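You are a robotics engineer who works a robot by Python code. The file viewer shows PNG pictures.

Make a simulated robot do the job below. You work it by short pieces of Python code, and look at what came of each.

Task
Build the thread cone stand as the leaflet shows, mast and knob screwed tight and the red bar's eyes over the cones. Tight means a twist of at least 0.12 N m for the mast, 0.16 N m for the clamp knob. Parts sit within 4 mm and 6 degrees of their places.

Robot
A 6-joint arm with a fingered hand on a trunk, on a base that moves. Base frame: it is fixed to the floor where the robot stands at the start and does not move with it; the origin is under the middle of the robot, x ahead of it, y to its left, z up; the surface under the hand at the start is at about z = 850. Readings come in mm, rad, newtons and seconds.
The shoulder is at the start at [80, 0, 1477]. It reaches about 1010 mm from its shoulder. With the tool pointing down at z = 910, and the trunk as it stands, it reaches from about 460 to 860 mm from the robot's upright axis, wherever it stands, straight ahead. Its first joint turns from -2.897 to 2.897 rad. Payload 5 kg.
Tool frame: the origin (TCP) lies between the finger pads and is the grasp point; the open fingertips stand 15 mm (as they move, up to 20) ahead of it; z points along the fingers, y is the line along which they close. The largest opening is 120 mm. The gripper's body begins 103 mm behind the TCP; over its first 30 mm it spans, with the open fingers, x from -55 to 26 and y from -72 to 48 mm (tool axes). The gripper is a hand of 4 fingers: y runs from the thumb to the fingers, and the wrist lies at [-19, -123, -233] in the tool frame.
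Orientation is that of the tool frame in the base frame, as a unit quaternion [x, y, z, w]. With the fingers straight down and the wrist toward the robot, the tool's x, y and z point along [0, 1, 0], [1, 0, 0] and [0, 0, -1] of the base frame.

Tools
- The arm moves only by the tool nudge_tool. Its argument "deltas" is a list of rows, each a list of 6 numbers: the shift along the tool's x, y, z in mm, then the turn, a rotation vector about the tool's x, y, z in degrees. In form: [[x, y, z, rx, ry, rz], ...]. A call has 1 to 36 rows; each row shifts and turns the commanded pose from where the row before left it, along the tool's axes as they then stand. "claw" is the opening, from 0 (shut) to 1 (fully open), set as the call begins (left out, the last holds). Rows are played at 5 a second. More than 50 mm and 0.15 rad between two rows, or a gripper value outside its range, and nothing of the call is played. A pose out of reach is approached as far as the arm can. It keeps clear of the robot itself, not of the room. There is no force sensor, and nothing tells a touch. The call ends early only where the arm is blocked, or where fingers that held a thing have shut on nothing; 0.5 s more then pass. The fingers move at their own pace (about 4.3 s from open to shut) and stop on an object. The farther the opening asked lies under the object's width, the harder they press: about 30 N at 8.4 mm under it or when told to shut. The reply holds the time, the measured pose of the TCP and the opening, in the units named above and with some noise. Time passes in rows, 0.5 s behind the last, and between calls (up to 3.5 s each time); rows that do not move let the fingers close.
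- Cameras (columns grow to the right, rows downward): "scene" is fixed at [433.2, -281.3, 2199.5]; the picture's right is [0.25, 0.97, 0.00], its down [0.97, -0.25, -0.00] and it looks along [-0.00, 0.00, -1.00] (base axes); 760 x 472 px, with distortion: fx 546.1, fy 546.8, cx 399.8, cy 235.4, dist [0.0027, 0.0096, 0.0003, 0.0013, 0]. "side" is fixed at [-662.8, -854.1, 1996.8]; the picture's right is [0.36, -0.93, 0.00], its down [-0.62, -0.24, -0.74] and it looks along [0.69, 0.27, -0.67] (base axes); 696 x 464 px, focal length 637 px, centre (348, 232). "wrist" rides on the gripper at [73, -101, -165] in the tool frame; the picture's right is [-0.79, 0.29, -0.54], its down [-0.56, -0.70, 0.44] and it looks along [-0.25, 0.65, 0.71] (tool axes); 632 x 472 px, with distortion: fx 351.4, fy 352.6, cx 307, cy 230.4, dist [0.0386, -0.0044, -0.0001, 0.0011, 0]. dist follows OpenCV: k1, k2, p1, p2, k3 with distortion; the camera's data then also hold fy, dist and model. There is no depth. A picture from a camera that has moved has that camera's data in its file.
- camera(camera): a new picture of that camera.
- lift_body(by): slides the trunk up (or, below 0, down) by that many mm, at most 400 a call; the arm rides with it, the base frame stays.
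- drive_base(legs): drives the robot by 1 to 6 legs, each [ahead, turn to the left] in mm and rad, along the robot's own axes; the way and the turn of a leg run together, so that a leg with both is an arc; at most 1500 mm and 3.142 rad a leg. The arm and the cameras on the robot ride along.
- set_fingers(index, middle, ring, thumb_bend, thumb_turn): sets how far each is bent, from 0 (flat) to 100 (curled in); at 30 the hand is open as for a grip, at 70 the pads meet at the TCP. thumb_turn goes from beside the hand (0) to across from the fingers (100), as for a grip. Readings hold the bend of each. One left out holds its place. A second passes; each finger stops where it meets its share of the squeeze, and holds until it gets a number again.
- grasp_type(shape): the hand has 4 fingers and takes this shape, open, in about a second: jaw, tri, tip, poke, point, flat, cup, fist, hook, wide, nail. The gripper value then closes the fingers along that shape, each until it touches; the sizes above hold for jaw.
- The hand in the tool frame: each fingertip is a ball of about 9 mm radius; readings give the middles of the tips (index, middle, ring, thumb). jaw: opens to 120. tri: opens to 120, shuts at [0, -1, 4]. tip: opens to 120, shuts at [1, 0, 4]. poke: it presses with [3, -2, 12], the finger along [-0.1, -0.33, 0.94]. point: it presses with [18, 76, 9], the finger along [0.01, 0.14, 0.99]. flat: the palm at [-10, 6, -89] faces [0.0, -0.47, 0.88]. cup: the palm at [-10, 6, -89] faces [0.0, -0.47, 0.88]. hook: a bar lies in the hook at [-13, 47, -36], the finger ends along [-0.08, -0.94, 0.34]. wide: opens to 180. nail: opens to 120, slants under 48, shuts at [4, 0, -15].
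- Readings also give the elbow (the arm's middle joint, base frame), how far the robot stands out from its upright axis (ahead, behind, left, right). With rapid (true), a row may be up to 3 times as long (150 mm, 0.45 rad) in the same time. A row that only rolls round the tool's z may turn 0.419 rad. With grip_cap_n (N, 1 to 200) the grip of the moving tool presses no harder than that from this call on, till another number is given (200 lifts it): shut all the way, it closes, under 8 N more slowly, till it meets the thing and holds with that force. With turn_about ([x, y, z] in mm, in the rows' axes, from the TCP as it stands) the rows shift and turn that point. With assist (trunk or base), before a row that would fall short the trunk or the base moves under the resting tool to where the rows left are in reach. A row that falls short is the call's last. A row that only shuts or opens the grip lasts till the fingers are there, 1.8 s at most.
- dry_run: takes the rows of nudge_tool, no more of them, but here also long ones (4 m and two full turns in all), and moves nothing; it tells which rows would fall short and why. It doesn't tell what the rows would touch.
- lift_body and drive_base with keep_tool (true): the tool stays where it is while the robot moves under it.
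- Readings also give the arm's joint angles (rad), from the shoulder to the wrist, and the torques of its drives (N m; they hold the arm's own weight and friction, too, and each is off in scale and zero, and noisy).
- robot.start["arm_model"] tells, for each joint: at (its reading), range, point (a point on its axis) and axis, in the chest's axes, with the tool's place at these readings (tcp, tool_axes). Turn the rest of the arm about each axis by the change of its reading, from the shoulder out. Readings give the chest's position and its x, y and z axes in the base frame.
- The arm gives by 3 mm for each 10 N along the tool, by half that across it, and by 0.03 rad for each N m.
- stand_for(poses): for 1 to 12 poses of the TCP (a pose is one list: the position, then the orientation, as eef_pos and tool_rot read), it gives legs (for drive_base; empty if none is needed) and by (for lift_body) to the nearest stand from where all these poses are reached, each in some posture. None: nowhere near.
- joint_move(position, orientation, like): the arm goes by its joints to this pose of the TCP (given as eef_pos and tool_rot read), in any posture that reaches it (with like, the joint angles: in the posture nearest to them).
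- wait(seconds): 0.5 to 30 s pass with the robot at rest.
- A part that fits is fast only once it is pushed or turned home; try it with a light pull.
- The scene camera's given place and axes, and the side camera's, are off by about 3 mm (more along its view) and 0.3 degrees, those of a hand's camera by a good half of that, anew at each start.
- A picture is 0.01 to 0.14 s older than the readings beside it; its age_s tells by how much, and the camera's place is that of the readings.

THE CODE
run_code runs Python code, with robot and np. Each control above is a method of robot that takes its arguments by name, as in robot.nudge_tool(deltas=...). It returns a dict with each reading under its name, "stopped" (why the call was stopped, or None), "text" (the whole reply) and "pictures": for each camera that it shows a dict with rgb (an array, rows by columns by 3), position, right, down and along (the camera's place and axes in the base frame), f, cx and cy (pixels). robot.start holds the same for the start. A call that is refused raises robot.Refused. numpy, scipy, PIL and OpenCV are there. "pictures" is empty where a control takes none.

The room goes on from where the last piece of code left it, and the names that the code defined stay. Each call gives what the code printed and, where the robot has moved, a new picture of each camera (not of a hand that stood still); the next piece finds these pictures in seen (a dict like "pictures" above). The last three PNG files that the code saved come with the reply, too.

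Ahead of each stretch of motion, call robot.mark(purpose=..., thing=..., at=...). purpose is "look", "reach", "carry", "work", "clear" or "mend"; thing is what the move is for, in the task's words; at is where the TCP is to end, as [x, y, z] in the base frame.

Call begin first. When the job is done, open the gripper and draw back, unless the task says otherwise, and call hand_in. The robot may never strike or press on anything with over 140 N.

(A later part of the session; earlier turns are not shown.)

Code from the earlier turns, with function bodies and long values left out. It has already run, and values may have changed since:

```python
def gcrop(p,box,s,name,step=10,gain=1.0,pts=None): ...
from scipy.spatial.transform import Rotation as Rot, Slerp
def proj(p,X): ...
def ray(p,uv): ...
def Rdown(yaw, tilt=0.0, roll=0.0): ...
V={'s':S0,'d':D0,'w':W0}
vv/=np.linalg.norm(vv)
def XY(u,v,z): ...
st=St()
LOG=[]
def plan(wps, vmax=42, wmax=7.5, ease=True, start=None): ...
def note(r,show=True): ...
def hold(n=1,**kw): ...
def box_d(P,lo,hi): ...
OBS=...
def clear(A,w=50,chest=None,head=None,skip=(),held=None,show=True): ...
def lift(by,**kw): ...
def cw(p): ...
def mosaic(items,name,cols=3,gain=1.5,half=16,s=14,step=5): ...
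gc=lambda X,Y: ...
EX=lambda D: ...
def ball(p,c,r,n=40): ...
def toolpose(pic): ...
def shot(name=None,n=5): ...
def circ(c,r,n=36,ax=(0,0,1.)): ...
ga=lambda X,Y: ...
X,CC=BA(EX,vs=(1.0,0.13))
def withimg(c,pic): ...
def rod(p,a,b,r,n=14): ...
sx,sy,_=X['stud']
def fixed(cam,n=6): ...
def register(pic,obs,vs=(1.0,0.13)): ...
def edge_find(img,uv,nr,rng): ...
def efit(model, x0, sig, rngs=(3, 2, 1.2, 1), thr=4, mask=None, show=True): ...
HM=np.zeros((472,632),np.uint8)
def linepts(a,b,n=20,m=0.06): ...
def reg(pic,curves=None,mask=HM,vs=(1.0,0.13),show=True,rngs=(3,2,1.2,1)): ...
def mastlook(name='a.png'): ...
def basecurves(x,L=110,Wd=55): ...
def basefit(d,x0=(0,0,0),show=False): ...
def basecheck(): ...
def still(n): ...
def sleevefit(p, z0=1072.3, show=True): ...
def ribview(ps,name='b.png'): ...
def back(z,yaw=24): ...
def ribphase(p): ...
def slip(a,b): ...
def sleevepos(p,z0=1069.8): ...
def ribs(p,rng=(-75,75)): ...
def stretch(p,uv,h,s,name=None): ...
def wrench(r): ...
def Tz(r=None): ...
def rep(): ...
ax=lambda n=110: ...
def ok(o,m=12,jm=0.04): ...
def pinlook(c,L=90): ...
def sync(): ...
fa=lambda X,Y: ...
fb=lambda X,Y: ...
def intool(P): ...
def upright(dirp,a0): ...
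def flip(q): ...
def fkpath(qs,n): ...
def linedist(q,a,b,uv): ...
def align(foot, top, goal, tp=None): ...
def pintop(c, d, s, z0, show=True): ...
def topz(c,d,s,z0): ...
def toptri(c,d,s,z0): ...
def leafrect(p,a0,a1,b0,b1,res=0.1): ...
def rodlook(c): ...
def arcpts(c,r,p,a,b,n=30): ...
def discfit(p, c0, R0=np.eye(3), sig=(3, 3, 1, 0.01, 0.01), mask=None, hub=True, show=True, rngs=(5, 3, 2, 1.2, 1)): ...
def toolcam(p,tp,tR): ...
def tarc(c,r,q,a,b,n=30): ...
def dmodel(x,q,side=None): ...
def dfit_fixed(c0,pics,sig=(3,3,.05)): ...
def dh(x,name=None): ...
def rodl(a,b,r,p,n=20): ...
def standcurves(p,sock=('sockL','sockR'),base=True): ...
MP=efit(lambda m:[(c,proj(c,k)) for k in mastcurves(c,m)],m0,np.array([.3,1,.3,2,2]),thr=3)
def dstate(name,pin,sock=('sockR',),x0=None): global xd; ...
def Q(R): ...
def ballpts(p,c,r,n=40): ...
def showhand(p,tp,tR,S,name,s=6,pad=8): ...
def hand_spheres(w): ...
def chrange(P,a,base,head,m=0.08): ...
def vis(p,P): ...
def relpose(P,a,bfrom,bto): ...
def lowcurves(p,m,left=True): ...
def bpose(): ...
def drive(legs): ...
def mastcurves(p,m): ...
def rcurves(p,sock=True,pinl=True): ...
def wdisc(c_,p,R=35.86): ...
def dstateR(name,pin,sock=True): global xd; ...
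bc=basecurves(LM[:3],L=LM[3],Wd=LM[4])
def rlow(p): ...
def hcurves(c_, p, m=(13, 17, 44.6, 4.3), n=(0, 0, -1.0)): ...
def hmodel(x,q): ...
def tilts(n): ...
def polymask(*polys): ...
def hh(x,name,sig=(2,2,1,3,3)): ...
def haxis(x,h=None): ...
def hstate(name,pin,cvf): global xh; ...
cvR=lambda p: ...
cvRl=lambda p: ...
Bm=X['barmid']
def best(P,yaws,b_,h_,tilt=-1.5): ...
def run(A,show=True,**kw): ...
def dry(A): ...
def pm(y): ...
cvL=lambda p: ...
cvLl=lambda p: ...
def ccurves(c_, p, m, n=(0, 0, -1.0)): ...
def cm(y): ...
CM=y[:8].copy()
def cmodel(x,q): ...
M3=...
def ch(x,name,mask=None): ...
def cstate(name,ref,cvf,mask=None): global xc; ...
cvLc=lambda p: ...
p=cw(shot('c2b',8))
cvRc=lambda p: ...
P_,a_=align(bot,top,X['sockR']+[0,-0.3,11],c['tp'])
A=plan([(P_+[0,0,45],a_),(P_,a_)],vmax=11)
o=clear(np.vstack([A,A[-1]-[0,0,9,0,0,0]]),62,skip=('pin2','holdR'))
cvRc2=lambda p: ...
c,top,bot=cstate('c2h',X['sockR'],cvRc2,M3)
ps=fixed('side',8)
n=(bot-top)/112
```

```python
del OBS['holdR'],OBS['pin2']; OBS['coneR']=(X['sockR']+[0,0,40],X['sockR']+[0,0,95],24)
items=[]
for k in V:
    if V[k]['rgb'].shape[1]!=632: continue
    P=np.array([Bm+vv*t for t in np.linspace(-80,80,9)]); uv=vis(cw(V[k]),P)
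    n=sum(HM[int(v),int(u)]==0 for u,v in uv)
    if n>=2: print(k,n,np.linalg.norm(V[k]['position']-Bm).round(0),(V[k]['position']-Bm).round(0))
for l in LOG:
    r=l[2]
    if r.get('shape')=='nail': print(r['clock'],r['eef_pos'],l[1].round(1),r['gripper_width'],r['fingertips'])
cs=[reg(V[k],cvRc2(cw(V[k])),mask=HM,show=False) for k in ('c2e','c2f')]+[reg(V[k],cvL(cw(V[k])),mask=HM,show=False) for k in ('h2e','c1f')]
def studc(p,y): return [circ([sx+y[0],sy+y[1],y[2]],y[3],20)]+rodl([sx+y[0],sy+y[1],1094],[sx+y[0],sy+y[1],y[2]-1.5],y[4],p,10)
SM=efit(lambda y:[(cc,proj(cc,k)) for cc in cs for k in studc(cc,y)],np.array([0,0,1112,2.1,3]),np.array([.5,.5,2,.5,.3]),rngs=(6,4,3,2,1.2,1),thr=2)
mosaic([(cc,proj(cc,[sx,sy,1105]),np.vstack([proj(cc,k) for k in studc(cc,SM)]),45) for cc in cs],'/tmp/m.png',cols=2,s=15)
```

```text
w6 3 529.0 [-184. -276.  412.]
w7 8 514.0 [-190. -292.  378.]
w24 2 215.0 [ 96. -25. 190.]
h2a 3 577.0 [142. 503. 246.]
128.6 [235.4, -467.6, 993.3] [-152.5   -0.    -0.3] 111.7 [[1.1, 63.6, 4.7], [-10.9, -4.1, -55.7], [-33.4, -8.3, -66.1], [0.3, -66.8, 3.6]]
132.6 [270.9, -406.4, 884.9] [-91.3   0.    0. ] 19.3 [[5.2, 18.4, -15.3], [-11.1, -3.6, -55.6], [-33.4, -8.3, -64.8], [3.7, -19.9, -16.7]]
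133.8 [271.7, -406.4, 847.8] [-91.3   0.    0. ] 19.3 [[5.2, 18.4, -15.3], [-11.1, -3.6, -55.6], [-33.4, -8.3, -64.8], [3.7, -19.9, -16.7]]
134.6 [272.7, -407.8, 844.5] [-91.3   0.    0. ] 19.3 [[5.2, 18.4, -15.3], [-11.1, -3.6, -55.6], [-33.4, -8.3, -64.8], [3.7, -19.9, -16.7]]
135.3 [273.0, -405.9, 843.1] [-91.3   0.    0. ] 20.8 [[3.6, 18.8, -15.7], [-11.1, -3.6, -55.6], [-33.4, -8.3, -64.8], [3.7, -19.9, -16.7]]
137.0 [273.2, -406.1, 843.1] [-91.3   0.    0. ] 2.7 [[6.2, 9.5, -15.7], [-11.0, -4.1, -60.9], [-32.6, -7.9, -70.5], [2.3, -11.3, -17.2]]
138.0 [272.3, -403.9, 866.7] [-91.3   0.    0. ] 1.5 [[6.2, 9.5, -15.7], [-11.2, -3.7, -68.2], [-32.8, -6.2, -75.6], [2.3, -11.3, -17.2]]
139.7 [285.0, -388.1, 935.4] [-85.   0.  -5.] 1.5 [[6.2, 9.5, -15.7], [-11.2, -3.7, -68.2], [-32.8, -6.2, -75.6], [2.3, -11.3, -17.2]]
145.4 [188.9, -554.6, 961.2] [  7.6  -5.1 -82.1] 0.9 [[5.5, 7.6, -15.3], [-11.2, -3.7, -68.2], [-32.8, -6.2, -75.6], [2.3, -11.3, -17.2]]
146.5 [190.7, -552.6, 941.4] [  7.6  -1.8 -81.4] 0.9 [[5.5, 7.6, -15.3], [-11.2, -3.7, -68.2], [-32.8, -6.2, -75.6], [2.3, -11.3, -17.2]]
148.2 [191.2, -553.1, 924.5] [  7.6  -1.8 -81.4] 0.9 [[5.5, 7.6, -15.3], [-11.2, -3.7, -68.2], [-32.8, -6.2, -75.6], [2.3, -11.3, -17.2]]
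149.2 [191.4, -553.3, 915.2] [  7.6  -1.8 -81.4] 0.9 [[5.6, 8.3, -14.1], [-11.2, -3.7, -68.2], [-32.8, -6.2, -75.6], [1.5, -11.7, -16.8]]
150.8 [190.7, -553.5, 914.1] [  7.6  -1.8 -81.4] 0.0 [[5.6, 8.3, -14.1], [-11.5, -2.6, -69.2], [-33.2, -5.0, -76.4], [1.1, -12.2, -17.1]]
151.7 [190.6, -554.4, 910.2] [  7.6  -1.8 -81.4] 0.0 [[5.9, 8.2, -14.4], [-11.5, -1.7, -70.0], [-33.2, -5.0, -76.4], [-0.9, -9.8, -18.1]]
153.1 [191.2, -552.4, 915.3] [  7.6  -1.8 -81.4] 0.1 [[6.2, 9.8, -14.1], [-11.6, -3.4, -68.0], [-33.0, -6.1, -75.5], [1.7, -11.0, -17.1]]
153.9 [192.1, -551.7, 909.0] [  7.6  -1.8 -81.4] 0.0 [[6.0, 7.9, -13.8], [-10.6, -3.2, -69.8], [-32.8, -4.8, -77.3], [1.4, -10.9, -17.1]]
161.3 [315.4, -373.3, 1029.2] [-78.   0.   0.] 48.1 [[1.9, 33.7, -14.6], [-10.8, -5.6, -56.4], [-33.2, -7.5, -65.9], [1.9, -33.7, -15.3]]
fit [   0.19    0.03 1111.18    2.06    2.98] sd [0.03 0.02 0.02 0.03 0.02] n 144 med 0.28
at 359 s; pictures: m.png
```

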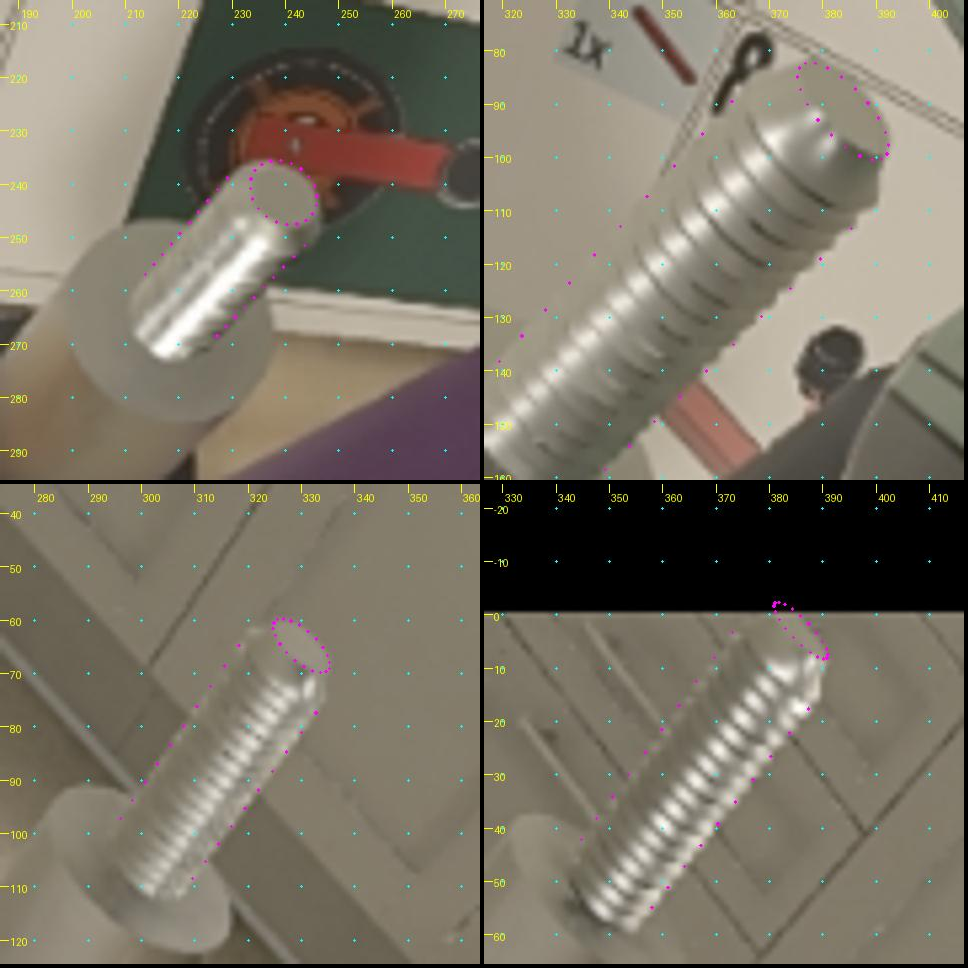

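```python
ps=fixed('side',10); pc=fixed('scene',10)
def barcurves(c_,R,p,m,holes=True):
    # c_: centre of top face; R columns: along, across, up. m: half length, half width, thickness, hole r, eye r
    L,W,T=m[:3]; P=lambda a,b,z:c_+R@[a,b,z]; l=R.T@(p['position']-c_); sa,sb=np.sign(l[0]),np.sign(l[1])
    cv=[linepts(P(-L,s*W,0),P(L,s*W,0),50,0.02) for s in (1,-1)]+[linepts(P(s*L,-W,0),P(s*L,W,0),8,.12) for s in (1,-1)]
    if abs(l[1])>W+0.15*l[2]: cv.append(linepts(P(-L,sb*W,-T),P(L,sb*W,-T),50,0.02))
    if abs(l[0])>L+0.15*l[2]: cv.append(linepts(P(sa*L,-W,-T),P(sa*L,W,-T),8,.12))
    if holes: cv+=[circ(P(0,0,0),m[3],16,R[:,2])]+[circ(P(s*65,0,0),m[4],16,R[:,2]) for s in (1,-1)]
    return cv
Rz=lambda d:Rot.from_euler('z',d,degrees=True).as_matrix()
views=[cw(V['w24']),cw(V['h2a']),cw(V['w7']),ps,pc]
def bm(y):
    out=[]
    for i,pp in enumerate(views):
        d=y[8+3*i:11+3*i] if i<3 else 0
        out+=[(pp,proj(pp,k)) for k in barcurves(np.r_[Bm[:2]+y[:2],851+y[5]]+d,Rz(y[2]),pp,y[3:8],i<3)]
    return out
y=efit(bm,np.r_[0,0,75.5,80,9.5,7,3.3,2.5,np.zeros(9)],np.r_[2,2,1,2,1,1.5,.5,.5,np.ones(9)],mask=HM,thr=2.5)
BM=y[3:8].copy(); Bc=np.r_[Bm[:2]+y[:2],851+y[5]]; By=y[2]
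mosaic([(pp,np.clip(proj(pp,Bc+dv*vv),[50,50],[580,422]),np.vstack([m[1] for m in bm(y) if m[0] is pp]),50 if i<3 else 36) for i,(pp,dv) in enumerate(zip(views,(-70,60,0,0,0)))],'/tmp/m.png',cols=3,s=16)
```

```text
fit [ 0.74 -0.51 75.24 80.32  9.69  4.06  3.38  2.43 -2.08  1.15 -0.05 -1.07 -1.36  3.25 -0.61  1.2   0.58] sd [0.09 0.19 0.05 0.1  0.05 0.19 0.15 0.05 0.45 0.25 0.77 0.28 0.84 0.51 0.28 0.42 0.57] n 560 med 0.16
at 359 s; pictures: m.png
```

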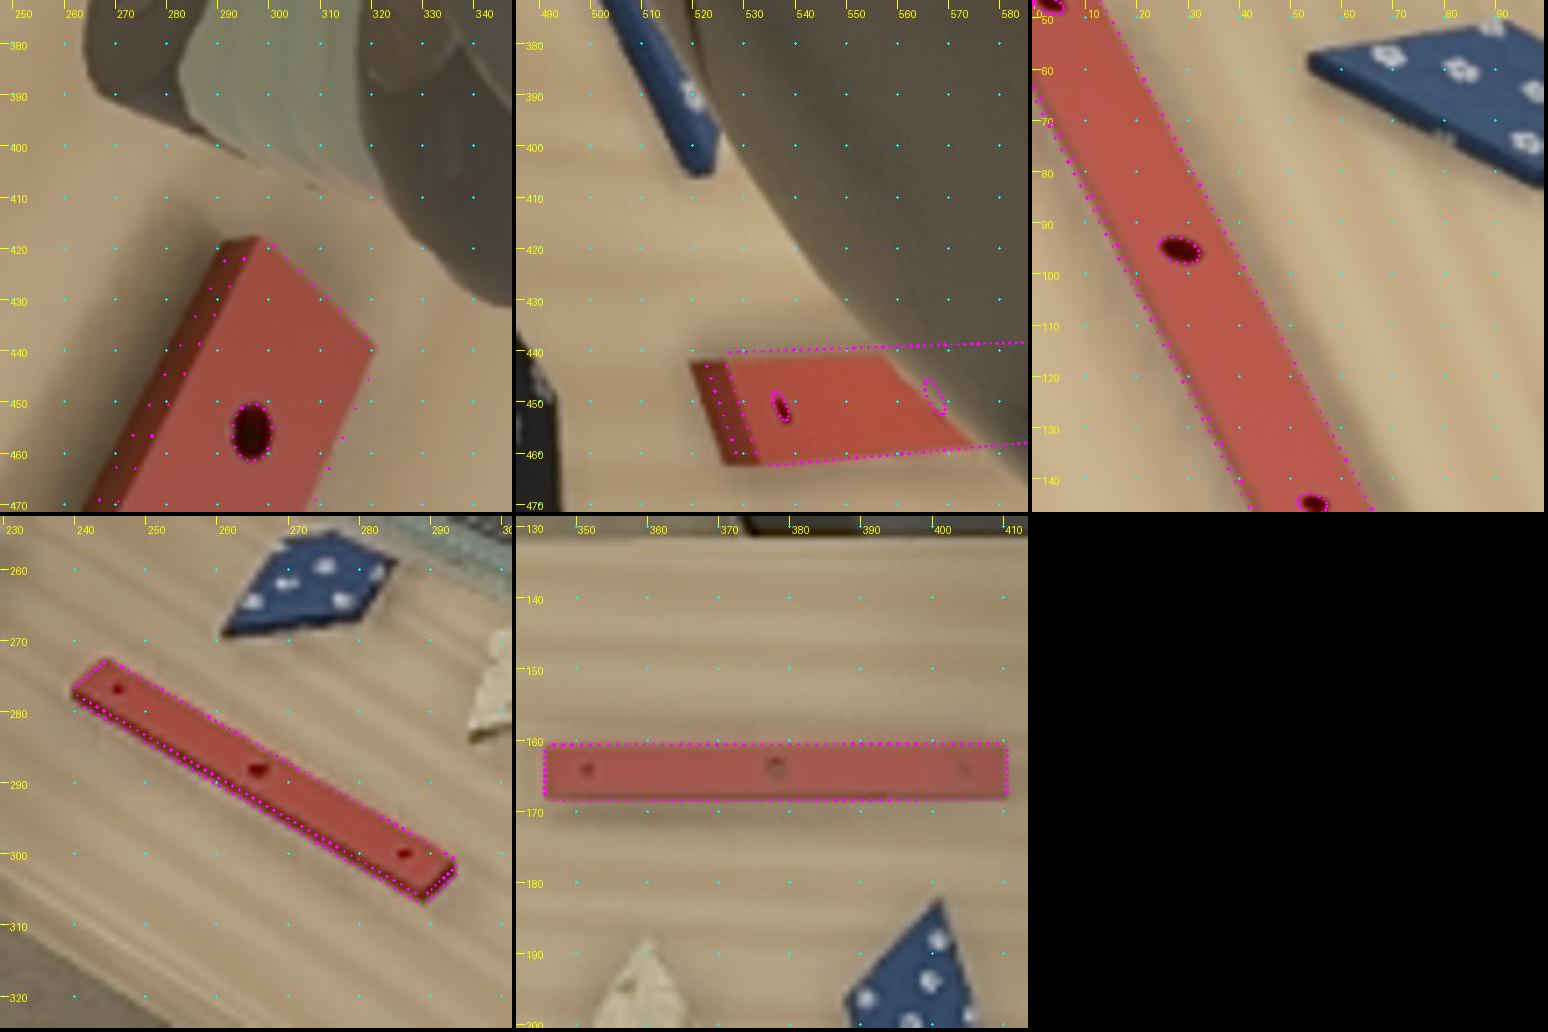

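```python
y0=np.r_[0,0,75.3,80.3,9.2,7.7,3.35,2.45,np.zeros(9)]
for i,(uv,s) in enumerate((((296.3,456),-65),((538.5,451.3),65),((28.3,95.3),0))):
    C=np.r_[Bm[:2],858.7]+Rz(75.3)@[s,0,0]; o_,d_=ray(views[i],uv); y0[8+3*i:11+3*i]=o_+d_*((C-o_)@d_)-C
y=efit(bm,y0,np.r_[2,2,1,2,1,1,.5,.5,np.ones(9)],mask=HM,thr=2.5,rngs=(1.5,1.2,1))
BM=y[3:8].copy(); Bc=np.r_[Bm[:2]+y[:2],851+y[5]]; By=y[2]
mosaic([(pp,np.clip(proj(pp,Bc+dv*vv),[50,50],[580,422]),np.vstack([m[1] for m in bm(y) if m[0] is pp]),50 if i<3 else 36) for i,(pp,dv) in enumerate(zip(views,(-70,60,0,0,0)))]+[(V['w25'],(310,290),None,60)],'/tmp/m.png',cols=3,s=16)
print([(k,toolpose(V[k])[0].round(0)) for k in ('w24','w25','w26','w27','w28')])
```

```text
fit [ 0.28 -0.39 75.24 80.11  9.05  7.22  3.36  2.34  0.29  1.64 -0.11 -0.93 -0.11  0.72 -0.6  -0.39 -0.72] sd [0.1  0.17 0.04 0.09 0.03 0.13 0.11 0.05 0.42 0.23 0.7  0.27 0.82 0.49 0.25 0.38 0.51] n 573 med 0.1
[('w24', array([ 272., -406.,  884.])), ('w25', array([ 548., -470.,  989.])), ('w26', array([ 168., -674.,  992.])), ('w27', array([ 144., -703., 1001.])), ('w28', array([715., 233., 906.]))]
at 359 s; pictures: m.png
```

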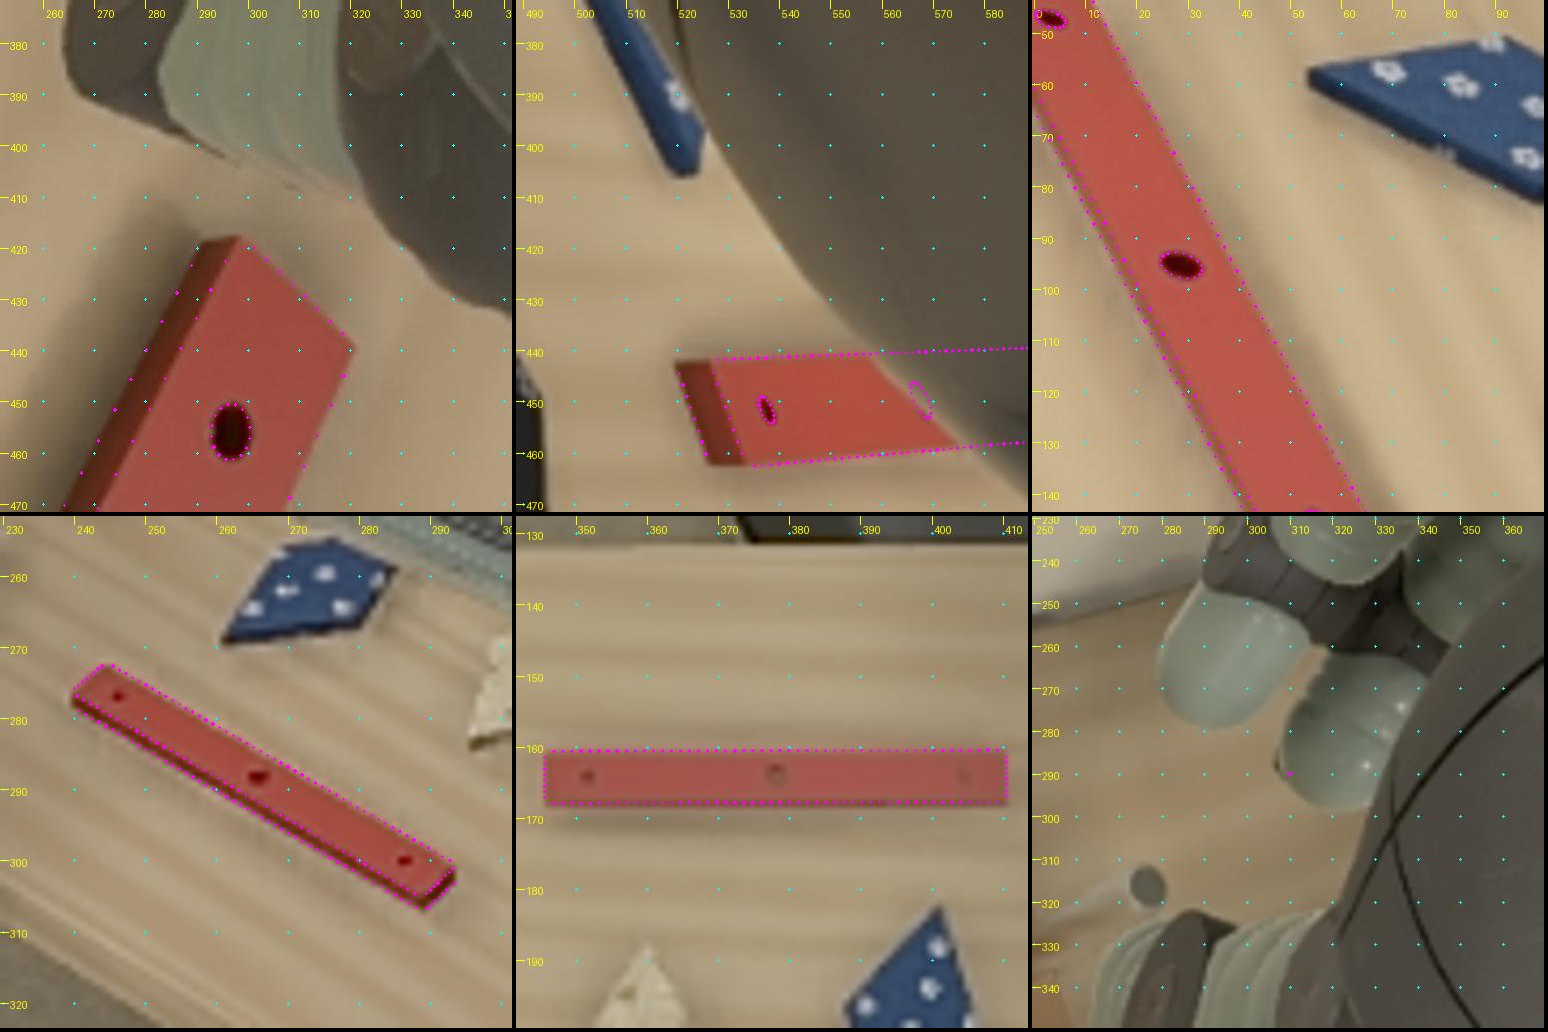

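```python
aB=np.array([By-90,0,0.]); RB=Rdown(*aB); NC=np.array([4.2,-0.8,-7.])
gB=np.r_[Bc[:2],851]-RB@NC
A=plan([(st.p+[0,0,60],st.a),(st.p+[0,0,165],(-35,0,0))],vmax=42); o=clear(A,60); assert ok(o,5) and dry(A)
A2=plan([(XY(330,-520,1136),(-28,0,0)),(XY(322,-370,1050),(-19,0,0)),(gB+[2,-1,24],aB)],start=A[-1],vmax=34)
o=clear(A2[:7],115); assert ok(o,5) and dry(np.vstack([A,A2,[np.r_[gB-[0,0,3],aB]]]))
run(A)
robot.mark(purpose='reach',thing='red bar',at=gB.round(0).tolist())
note(robot.grasp_type(shape='nail'))
run(A2,claw=0.24,grip_cap_n=200)
p=cw(shot('b1',8))
gcrop(p,(130,170,400,440),3.5,'/tmp/w.png',step=20,gain=1.5,pts=np.vstack([proj(p,k) for k in barcurves(Bc,Rz(By),p,BM)]))
```

```text
6 rows {'jm': (0.55, 5, 4), 'mast': (20.13, 0, 14), 'sleeve': (24.13, 0, 14), 'stud': (23.05, 0, 14), 'coneR': (2.19, 0, 3)}
Traceback (most recent call last):
  File "code175", line 3, in <module>
    A=plan([(st.p+[0,0,60],st.a),(st.p+[0,0,165],(-35,0,0))],vmax=42); o=clear(A,60); assert ok(o,5) and dry(A)
                                                                                             ^^^^^^^^^^^^^^^^^^
AssertionError
at 359 s; pictures: none, as the robot has not moved
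```

```python
assert ok(o,2) and dry(A)
A2=plan([(XY(330,-520,1136),(-28,0,0)),(XY(322,-370,1050),(-19,0,0)),(gB+[2,-1,24],aB)],start=A[-1],vmax=34)
o=clear(A2[:9],115); assert ok(o,5) and dry(np.vstack([A,A2,[np.r_[gB-[0,0,3],aB]]]))
run(A)
robot.mark(purpose='reach',thing='red bar',at=gB.round(0).tolist())
note(robot.grasp_type(shape='nail'))
run(A2,claw=0.24,grip_cap_n=200)
p=cw(shot('b1',8))
gcrop(p,(130,170,400,440),3.5,'/tmp/w.png',step=20,gain=1.5,pts=np.vstack([proj(p,k) for k in barcurves(Bc,Rz(By),p,BM)]))
```

```text
every row is in reach
fingertips at the last pose, as now bent (base frame): [[208.0, -687.0, 1129.0], [195.0, -706.0, 1129.0], [144.0, -697.0, 1201.0], [136.0, -651.0, 1131.0]]
9 rows {'jm': (0.25, 5, 4), 'mast': (56.19, 1, 3), 'sleeve': (67.53, 1, 3), 'stud': (50.28, 1, 3)}
every row is in reach
fingertips at the last pose, as now bent (base frame): [[289.0, -284.0, 837.0], [283.0, -306.0, 837.0], [232.0, -315.0, 909.0], [209.0, -275.0, 839.0]]
t 360.6 stop None pos [169.9, -674.0, 1134.6] err [-1.7  1.7  3.2] ang [-35.1   0.1  -0.4] w 60.3 bend [50.0, 50.0, 95.0, 50.0, 100.0] chest [6.8, 28.3, 1556.6] 
   tips [[12.6, 38.5, 5.3], [-10.4, 38.8, 5.9], [-32.2, -7.8, -66.4], [0.2, -40.2, 3.3]] tq [-0.46, 27.94, -1.16, 10.5, 0.68, 0.78, -0.15]
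t 361.5 stop None pos [169.4, -674.4, 1134.2] err [-2.2  1.3  2.8] ang [-35.1  -0.   -0.4] w 107.6 bend [32.0, 91.0, 95.0, 33.0, 97.0] chest [6.5, 28.3, 1556.6] 
   tips [[0.9, 67.0, 2.9], [-12.1, -2.3, -50.7], [-32.2, -7.8, -66.4], [-0.1, -68.5, 2.4]] tq [-0.34, 28.37, -0.91, 11.01, 0.63, 0.72, -0.09]
t 365.5 stop None pos [249.4, -287.4, 869.7] err [-2.5 -0.6  1.7] ang [-15.1   0.4  -0.1] w 28.7 bend [71.0, 93.0, 95.0, 48.0, 100.0] chest [6.5, 28.7, 1556.6] 
   tips [[4.2, 24.2, -14.3], [-12.3, -3.7, -54.8], [-32.9, -8.1, -64.9], [3.2, -24.2, -16.3]] tq [-0.5, 9.65, -0.93, 10.49, 0.77, 0.37, -0.02]
tool [ 249.7 -286.5  869. ] [-15.03   0.41  -0.  ] off [-2.1  0.2  1. ]
at 366 s; pictures: scene, wrist, side, w.png
```

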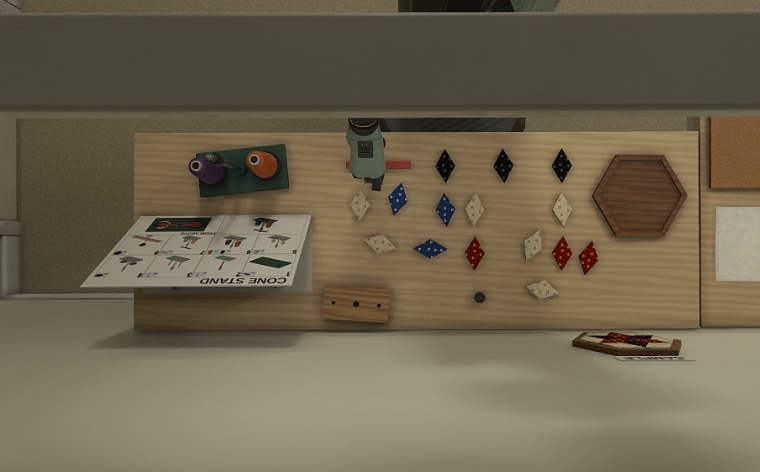

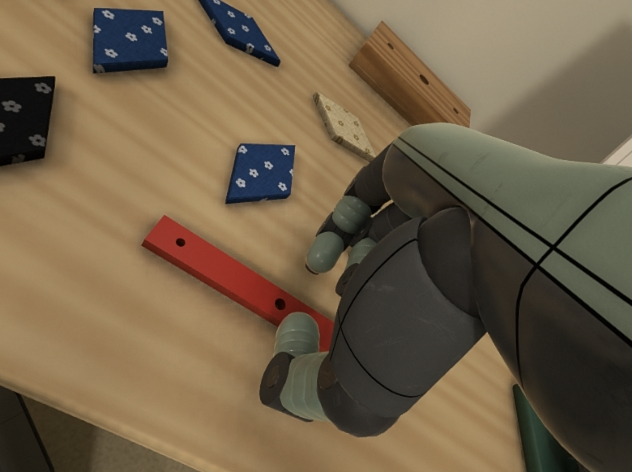

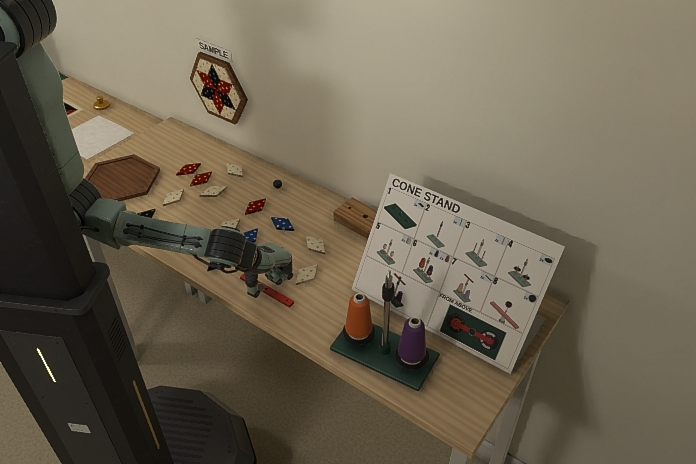

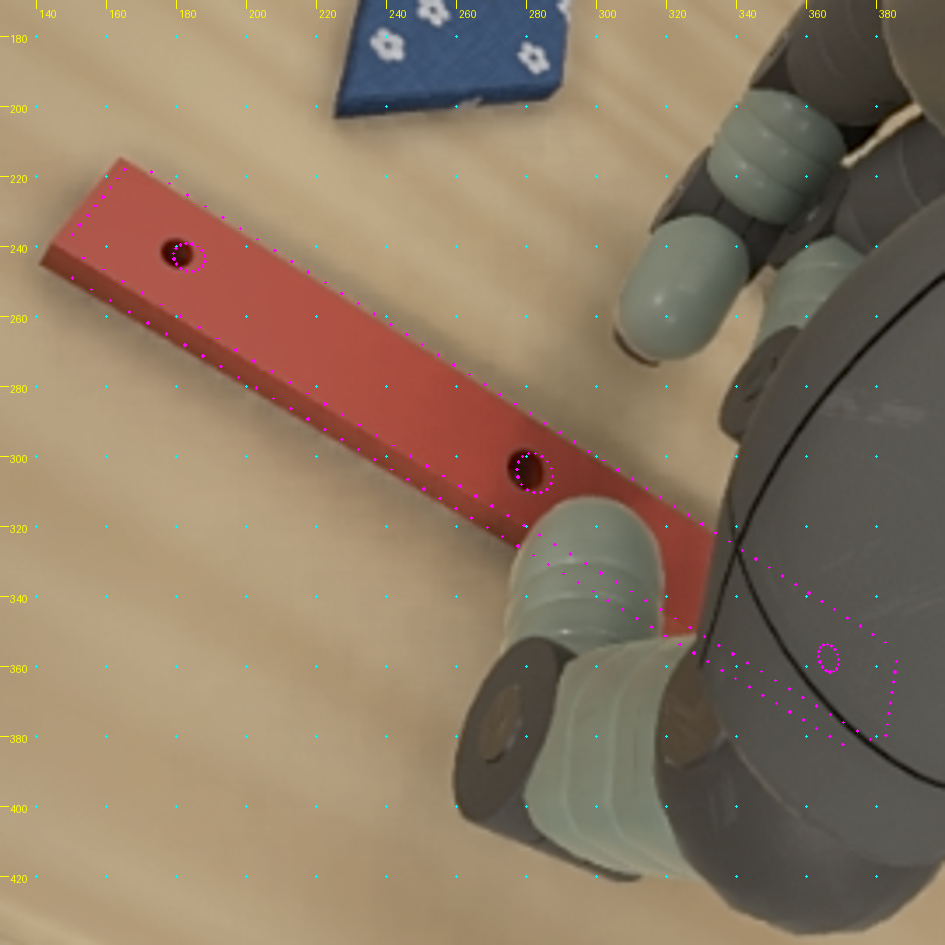

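```python
q=toolcam(p,st.tp,st.tR)
FL=np.diag([1.,-1,-1])
def bR(x): return Rot.from_rotvec(np.radians(x[3:6])).as_matrix()@FL
def bmodel(x,q,m=None): return [(q,proj(q,k)) for k in barcurves(x[:3],bR(x),q,BM if m is None else m)]
def bx(c_,R,tp,tR): return np.r_[tR.T@(c_-tp),np.degrees(Rot.from_matrix(tR.T@R@FL).as_rotvec())]
M5=polymask([(256,400),(272,345),(276,322),(287,310),(302,308),(317,318),(321,348),(326,346),(332,315),(350,250),(632,200),(632,472),(259,472)])
x0=bx(Bc,Rz(By),st.tp,st.tR); print(x0)
y=efit(lambda y:bmodel(y[:6],q,y[6:]),np.r_[x0+[1.3,0,0,0,0,0],BM],np.r_[2,2,1.5,.2,.2,.5,.1,.1,.3,.1,.1],mask=M5,thr=2.5)
xb=y[:6]; BM=y[6:].copy(); Bw=st.tp+st.tR@xb[:3]; print(Bw)
aB=np.array([st.a[0]-xb[5],-1.0,0]); RB=Rdown(*aB)
gB=Bw-[0,0,BM[2]]-RB@[4.0,-0.3,-7]-(st.tp-st.p); print(gB)
run(plan([(gB+[0,0,10],aB),(gB+[0,0,3],aB)],vmax=9),show=True)
run(np.array([np.r_[gB+[0,0,dz],aB] for dz in (1.3,0,-0.7)]))
p=cw(shot('b2',8)); q=toolcam(p,st.tp,st.tR)
xb=efit(lambda x:bmodel(x,q),bx(Bw,Rz(By),st.tp,st.tR),np.r_[2,2,1.5,.2,.2,.5],mask=M5,thr=2.5)
gcrop(p,(130,170,400,440),3.5,'/tmp/w.png',step=20,gain=1.5,pts=np.vstack([m[1] for m in bmodel(xb,q)]))
```

```text
[ 4.956 -0.805 10.762 -0.414  0.001 -0.263]
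fit [ 6.7  -1.38 10.58 -0.36 -0.02 -0.35 80.06  9.05  7.65  3.42  2.38] sd [0.06 0.16 0.27 0.19 0.19 0.12 0.08 0.04 0.13 0.05 0.05] n 128 med 0.06
[ 250.066 -279.702  858.412]
[ 251.614 -283.931  842.787]
t 366.8 stop None pos [249.2, -284.6, 846.5] err [-2.4 -0.7  0.7] ang [-14.5  -1.1  -0.1] w 28.7 bend [71.0, 93.0, 95.0, 48.0, 100.0] chest [6.6, 28.6, 1556.6] 
   tips [[4.2, 24.2, -14.3], [-12.3, -3.7, -54.8], [-32.9, -8.1, -64.9], [3.2, -24.2, -16.3]] tq [-1.26, 9.02, -0.77, 10.32, 0.78, 0.41, -0.12]
t 367.6 stop None pos [250.2, -284.7, 845.4] err [-1.4 -0.8  3.3] ang [-14.5  -1.1  -0.1] w 28.9 bend [71.0, 93.0, 95.0, 48.0, 100.0] chest [6.5, 28.8, 1556.7] 
   tips [[4.2, 24.2, -14.3], [-12.3, -3.7, -54.8], [-32.9, -8.1, -64.9], [3.2, -24.2, -16.3]] tq [-0.45, 8.59, -0.75, 9.63, 0.54, 0.47, -0.23]
tool [ 249.8 -285.8  844.8] [-14.55  -1.05  -0.14] off [-1.8 -1.9  2.8]
fit [  5.55  -0.77 -14.42   1.18   0.08   0.1 ] sd [0.1  0.25 0.39 0.17 0.19 0.13] n 109 med 0.08
at 368 s; pictures: scene, wrist, side, w.png
```

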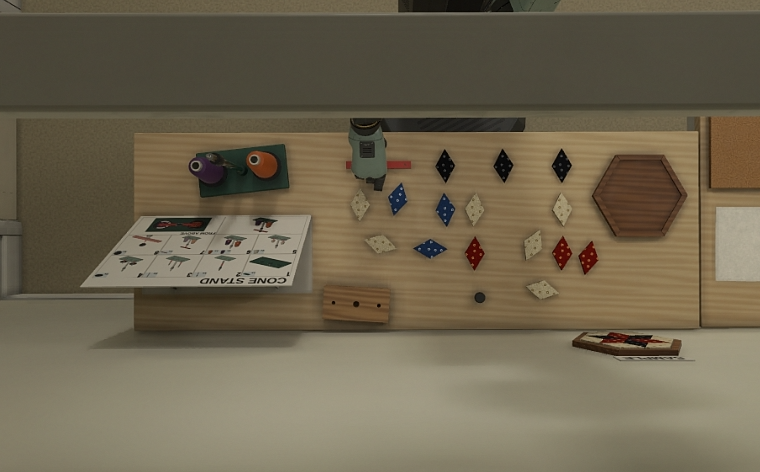

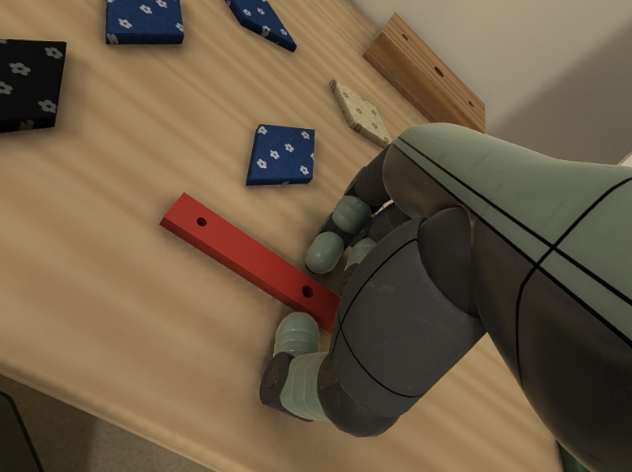

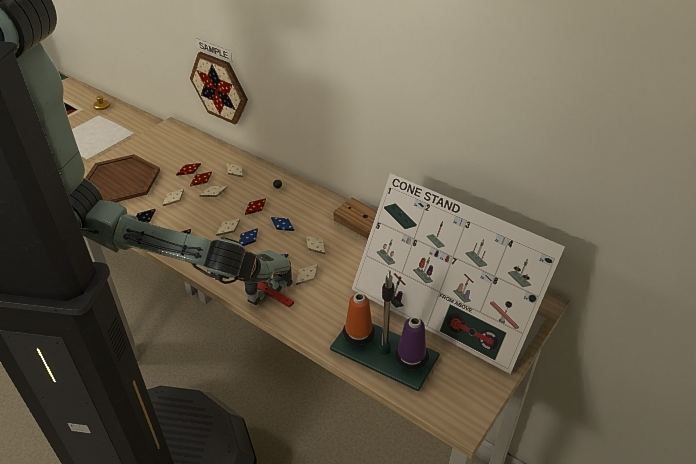

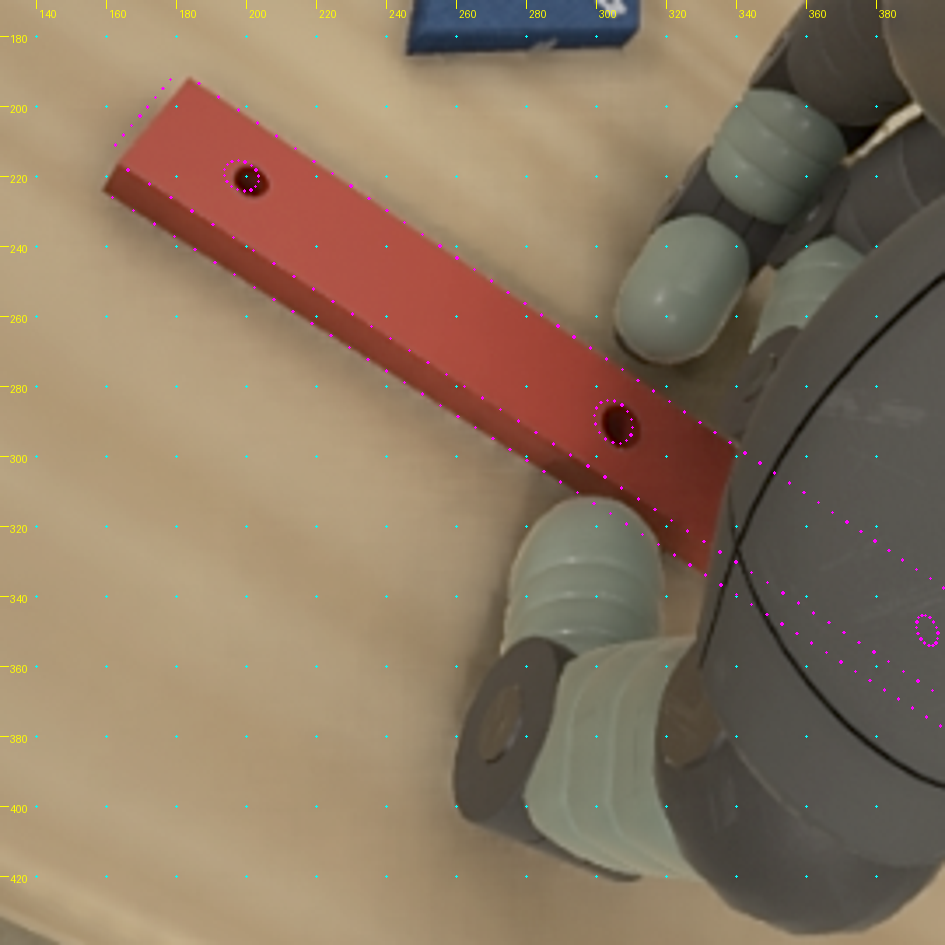

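```python
xb=efit(lambda x:bmodel(x,q),xb+[-1.3,0,0,0,0,0],np.r_[2,2,1.5,.2,.2,.5],mask=M5,thr=2.5)
hold(1,claw=0,grip_cap_n=5)
p=cw(shot('b3',8)); q=toolcam(p,st.tp,st.tR)
gcrop(p,(130,170,400,440),3.5,'/tmp/w1.png',step=20,gain=1.5,pts=np.vstack([m[1] for m in bmodel(xb,q)]))
print(st.last['gripper_width'])
```

```text
fit [  4.02  -0.63 -14.21   1.25   0.06   0.12] sd [0.05 0.13 0.19 0.17 0.18 0.13] n 128 med 0.08
t 369.3 stop None pos [250.1, -284.7, 844.9] err [-1.5 -0.8  2.8] ang [-14.5  -1.1  -0.1] w 14.4 bend [74.0, 97.0, 98.0, 48.0, 100.0] chest [6.5, 28.7, 1556.6] 
   tips [[4.4, 14.4, -15.5], [-12.6, -4.3, -62.8], [-33.6, -7.3, -70.4], [3.0, -18.8, -17.2]] tq [-0.75, 8.41, -0.53, 10.18, 0.77, 0.19, -0.05]
tool [ 249.6 -285.8  844.4] [-14.56  -1.02  -0.14] off [-2.  -1.9  2.3]
14.4
at 369 s; pictures: scene, wrist, side, w1.png
```

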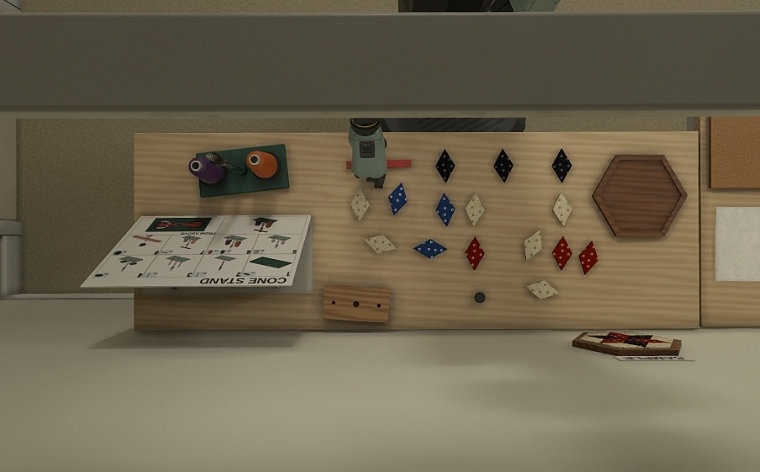

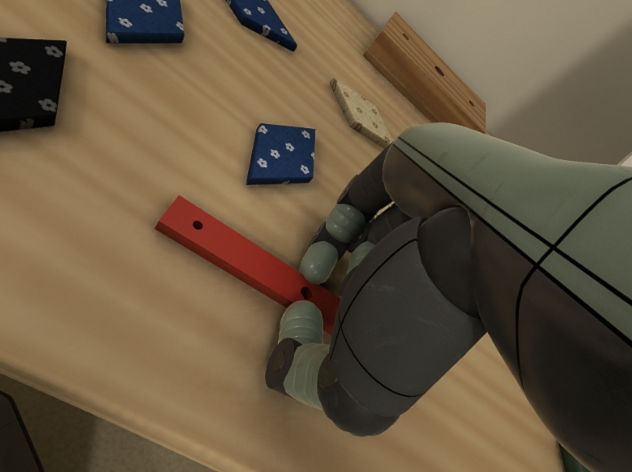

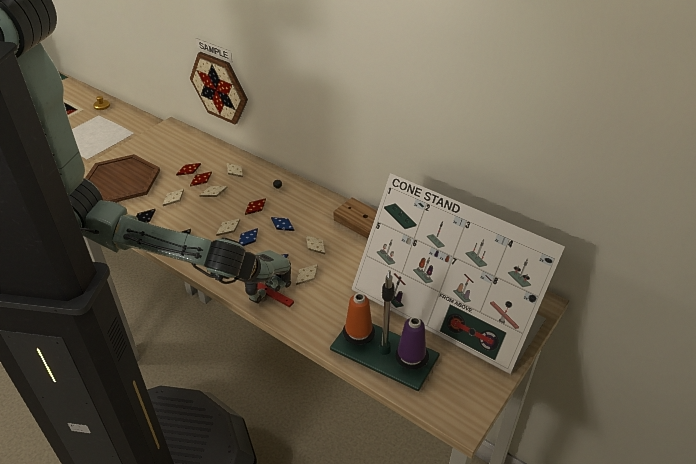

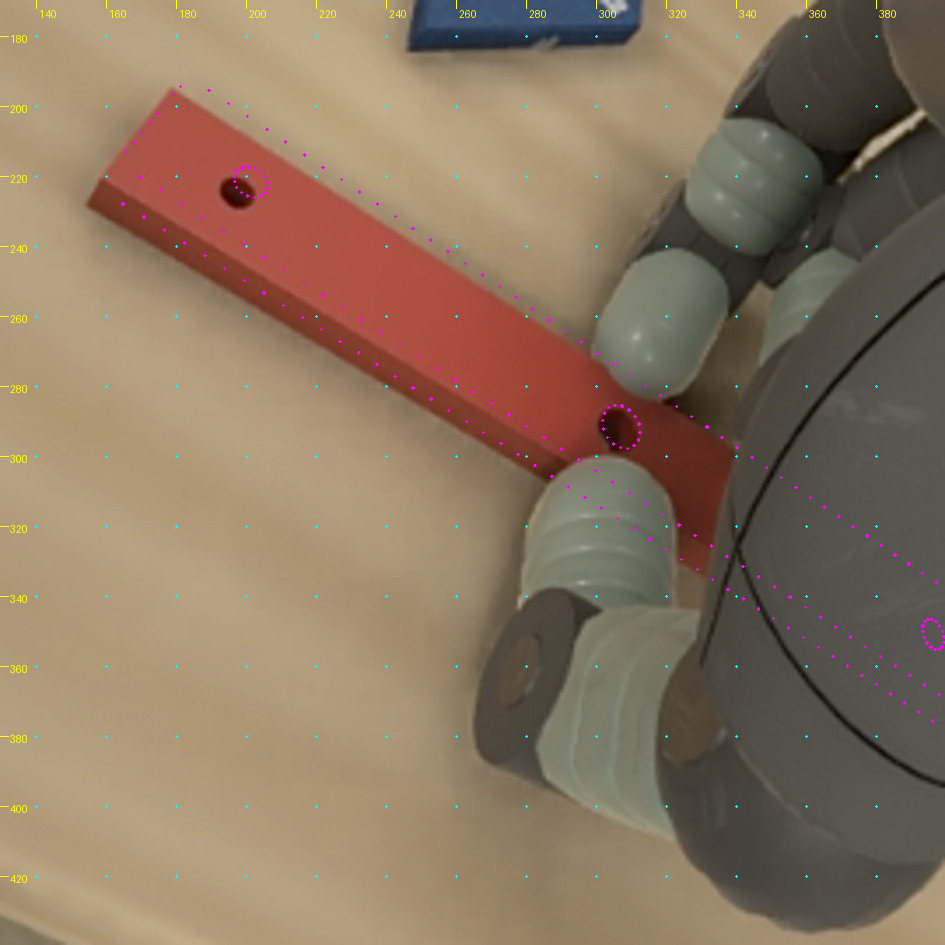

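```python
M6=polymask([(260,400),(275,340),(278,312),(289,298),(304,297),(320,306),(325,340),(326,340),(332,315),(350,250),(632,200),(632,472),(259,472)],[(296,272),(300,245),(340,240),(338,275),(322,287),(305,284)])
def bh(x,name,rngs=(4,3,2,1.2,1)):
    p=cw(V[name] if name in V else shot(name,8)); tp,tR=toolpose(V[name]); q=toolcam(p,tp,tR)
    x=efit(lambda x:bmodel(x,q),x,np.array([2,2,2,3,3,3.]),mask=M6,rngs=rngs,thr=2.5)
    gcrop(p,(130,170,400,440),3.5,'/tmp/w.png',step=20,gain=1.5,pts=np.vstack([m[1] for m in bmodel(x,q)])); return x
xb=bh(xb+[0.2,-0.6,0,0,0,-1.9],'b3',(2,1.2,1))
robot.mark(purpose='carry',thing='red bar',at=[178,-613,1087])
b=np.r_[st.p,st.a]
run(np.array([b+[0,0,dz,0,0,0] for dz in (6,14,22)]))
x1=bh(xb,'b4',(2,1.2,1))
```

```text
fit [  4.61  -2.12 -14.85   1.42   0.14  -1.45] sd [0.05 0.15 0.22 0.34 0.46 0.31] n 109 med 0.07
t 370.4 stop None pos [250.7, -284.2, 865.5] err [-0.9 -0.3  1.4] ang [-14.5  -1.   -0.2] w 13.6 bend [74.0, 100.0, 100.0, 48.0, 100.0] chest [6.6, 28.5, 1556.6] 
   tips [[4.4, 14.4, -15.5], [-12.0, -3.1, -67.0], [-32.6, -6.4, -74.9], [3.0, -18.8, -17.2]] tq [-1.11, 8.2, -1.03, 10.69, 0.76, 0.32, -0.13]
tool [ 250.7 -285.2  865.5] [-14.43  -1.04  -0.15] off [-0.9 -1.2  1.4]
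fit [  4.51  -2.17 -14.36   2.47  -0.25  -1.07] sd [0.06 0.16 0.24 0.33 0.47 0.32] n 109 med 0.08
at 370 s; pictures: scene, wrist, side, w.png
```

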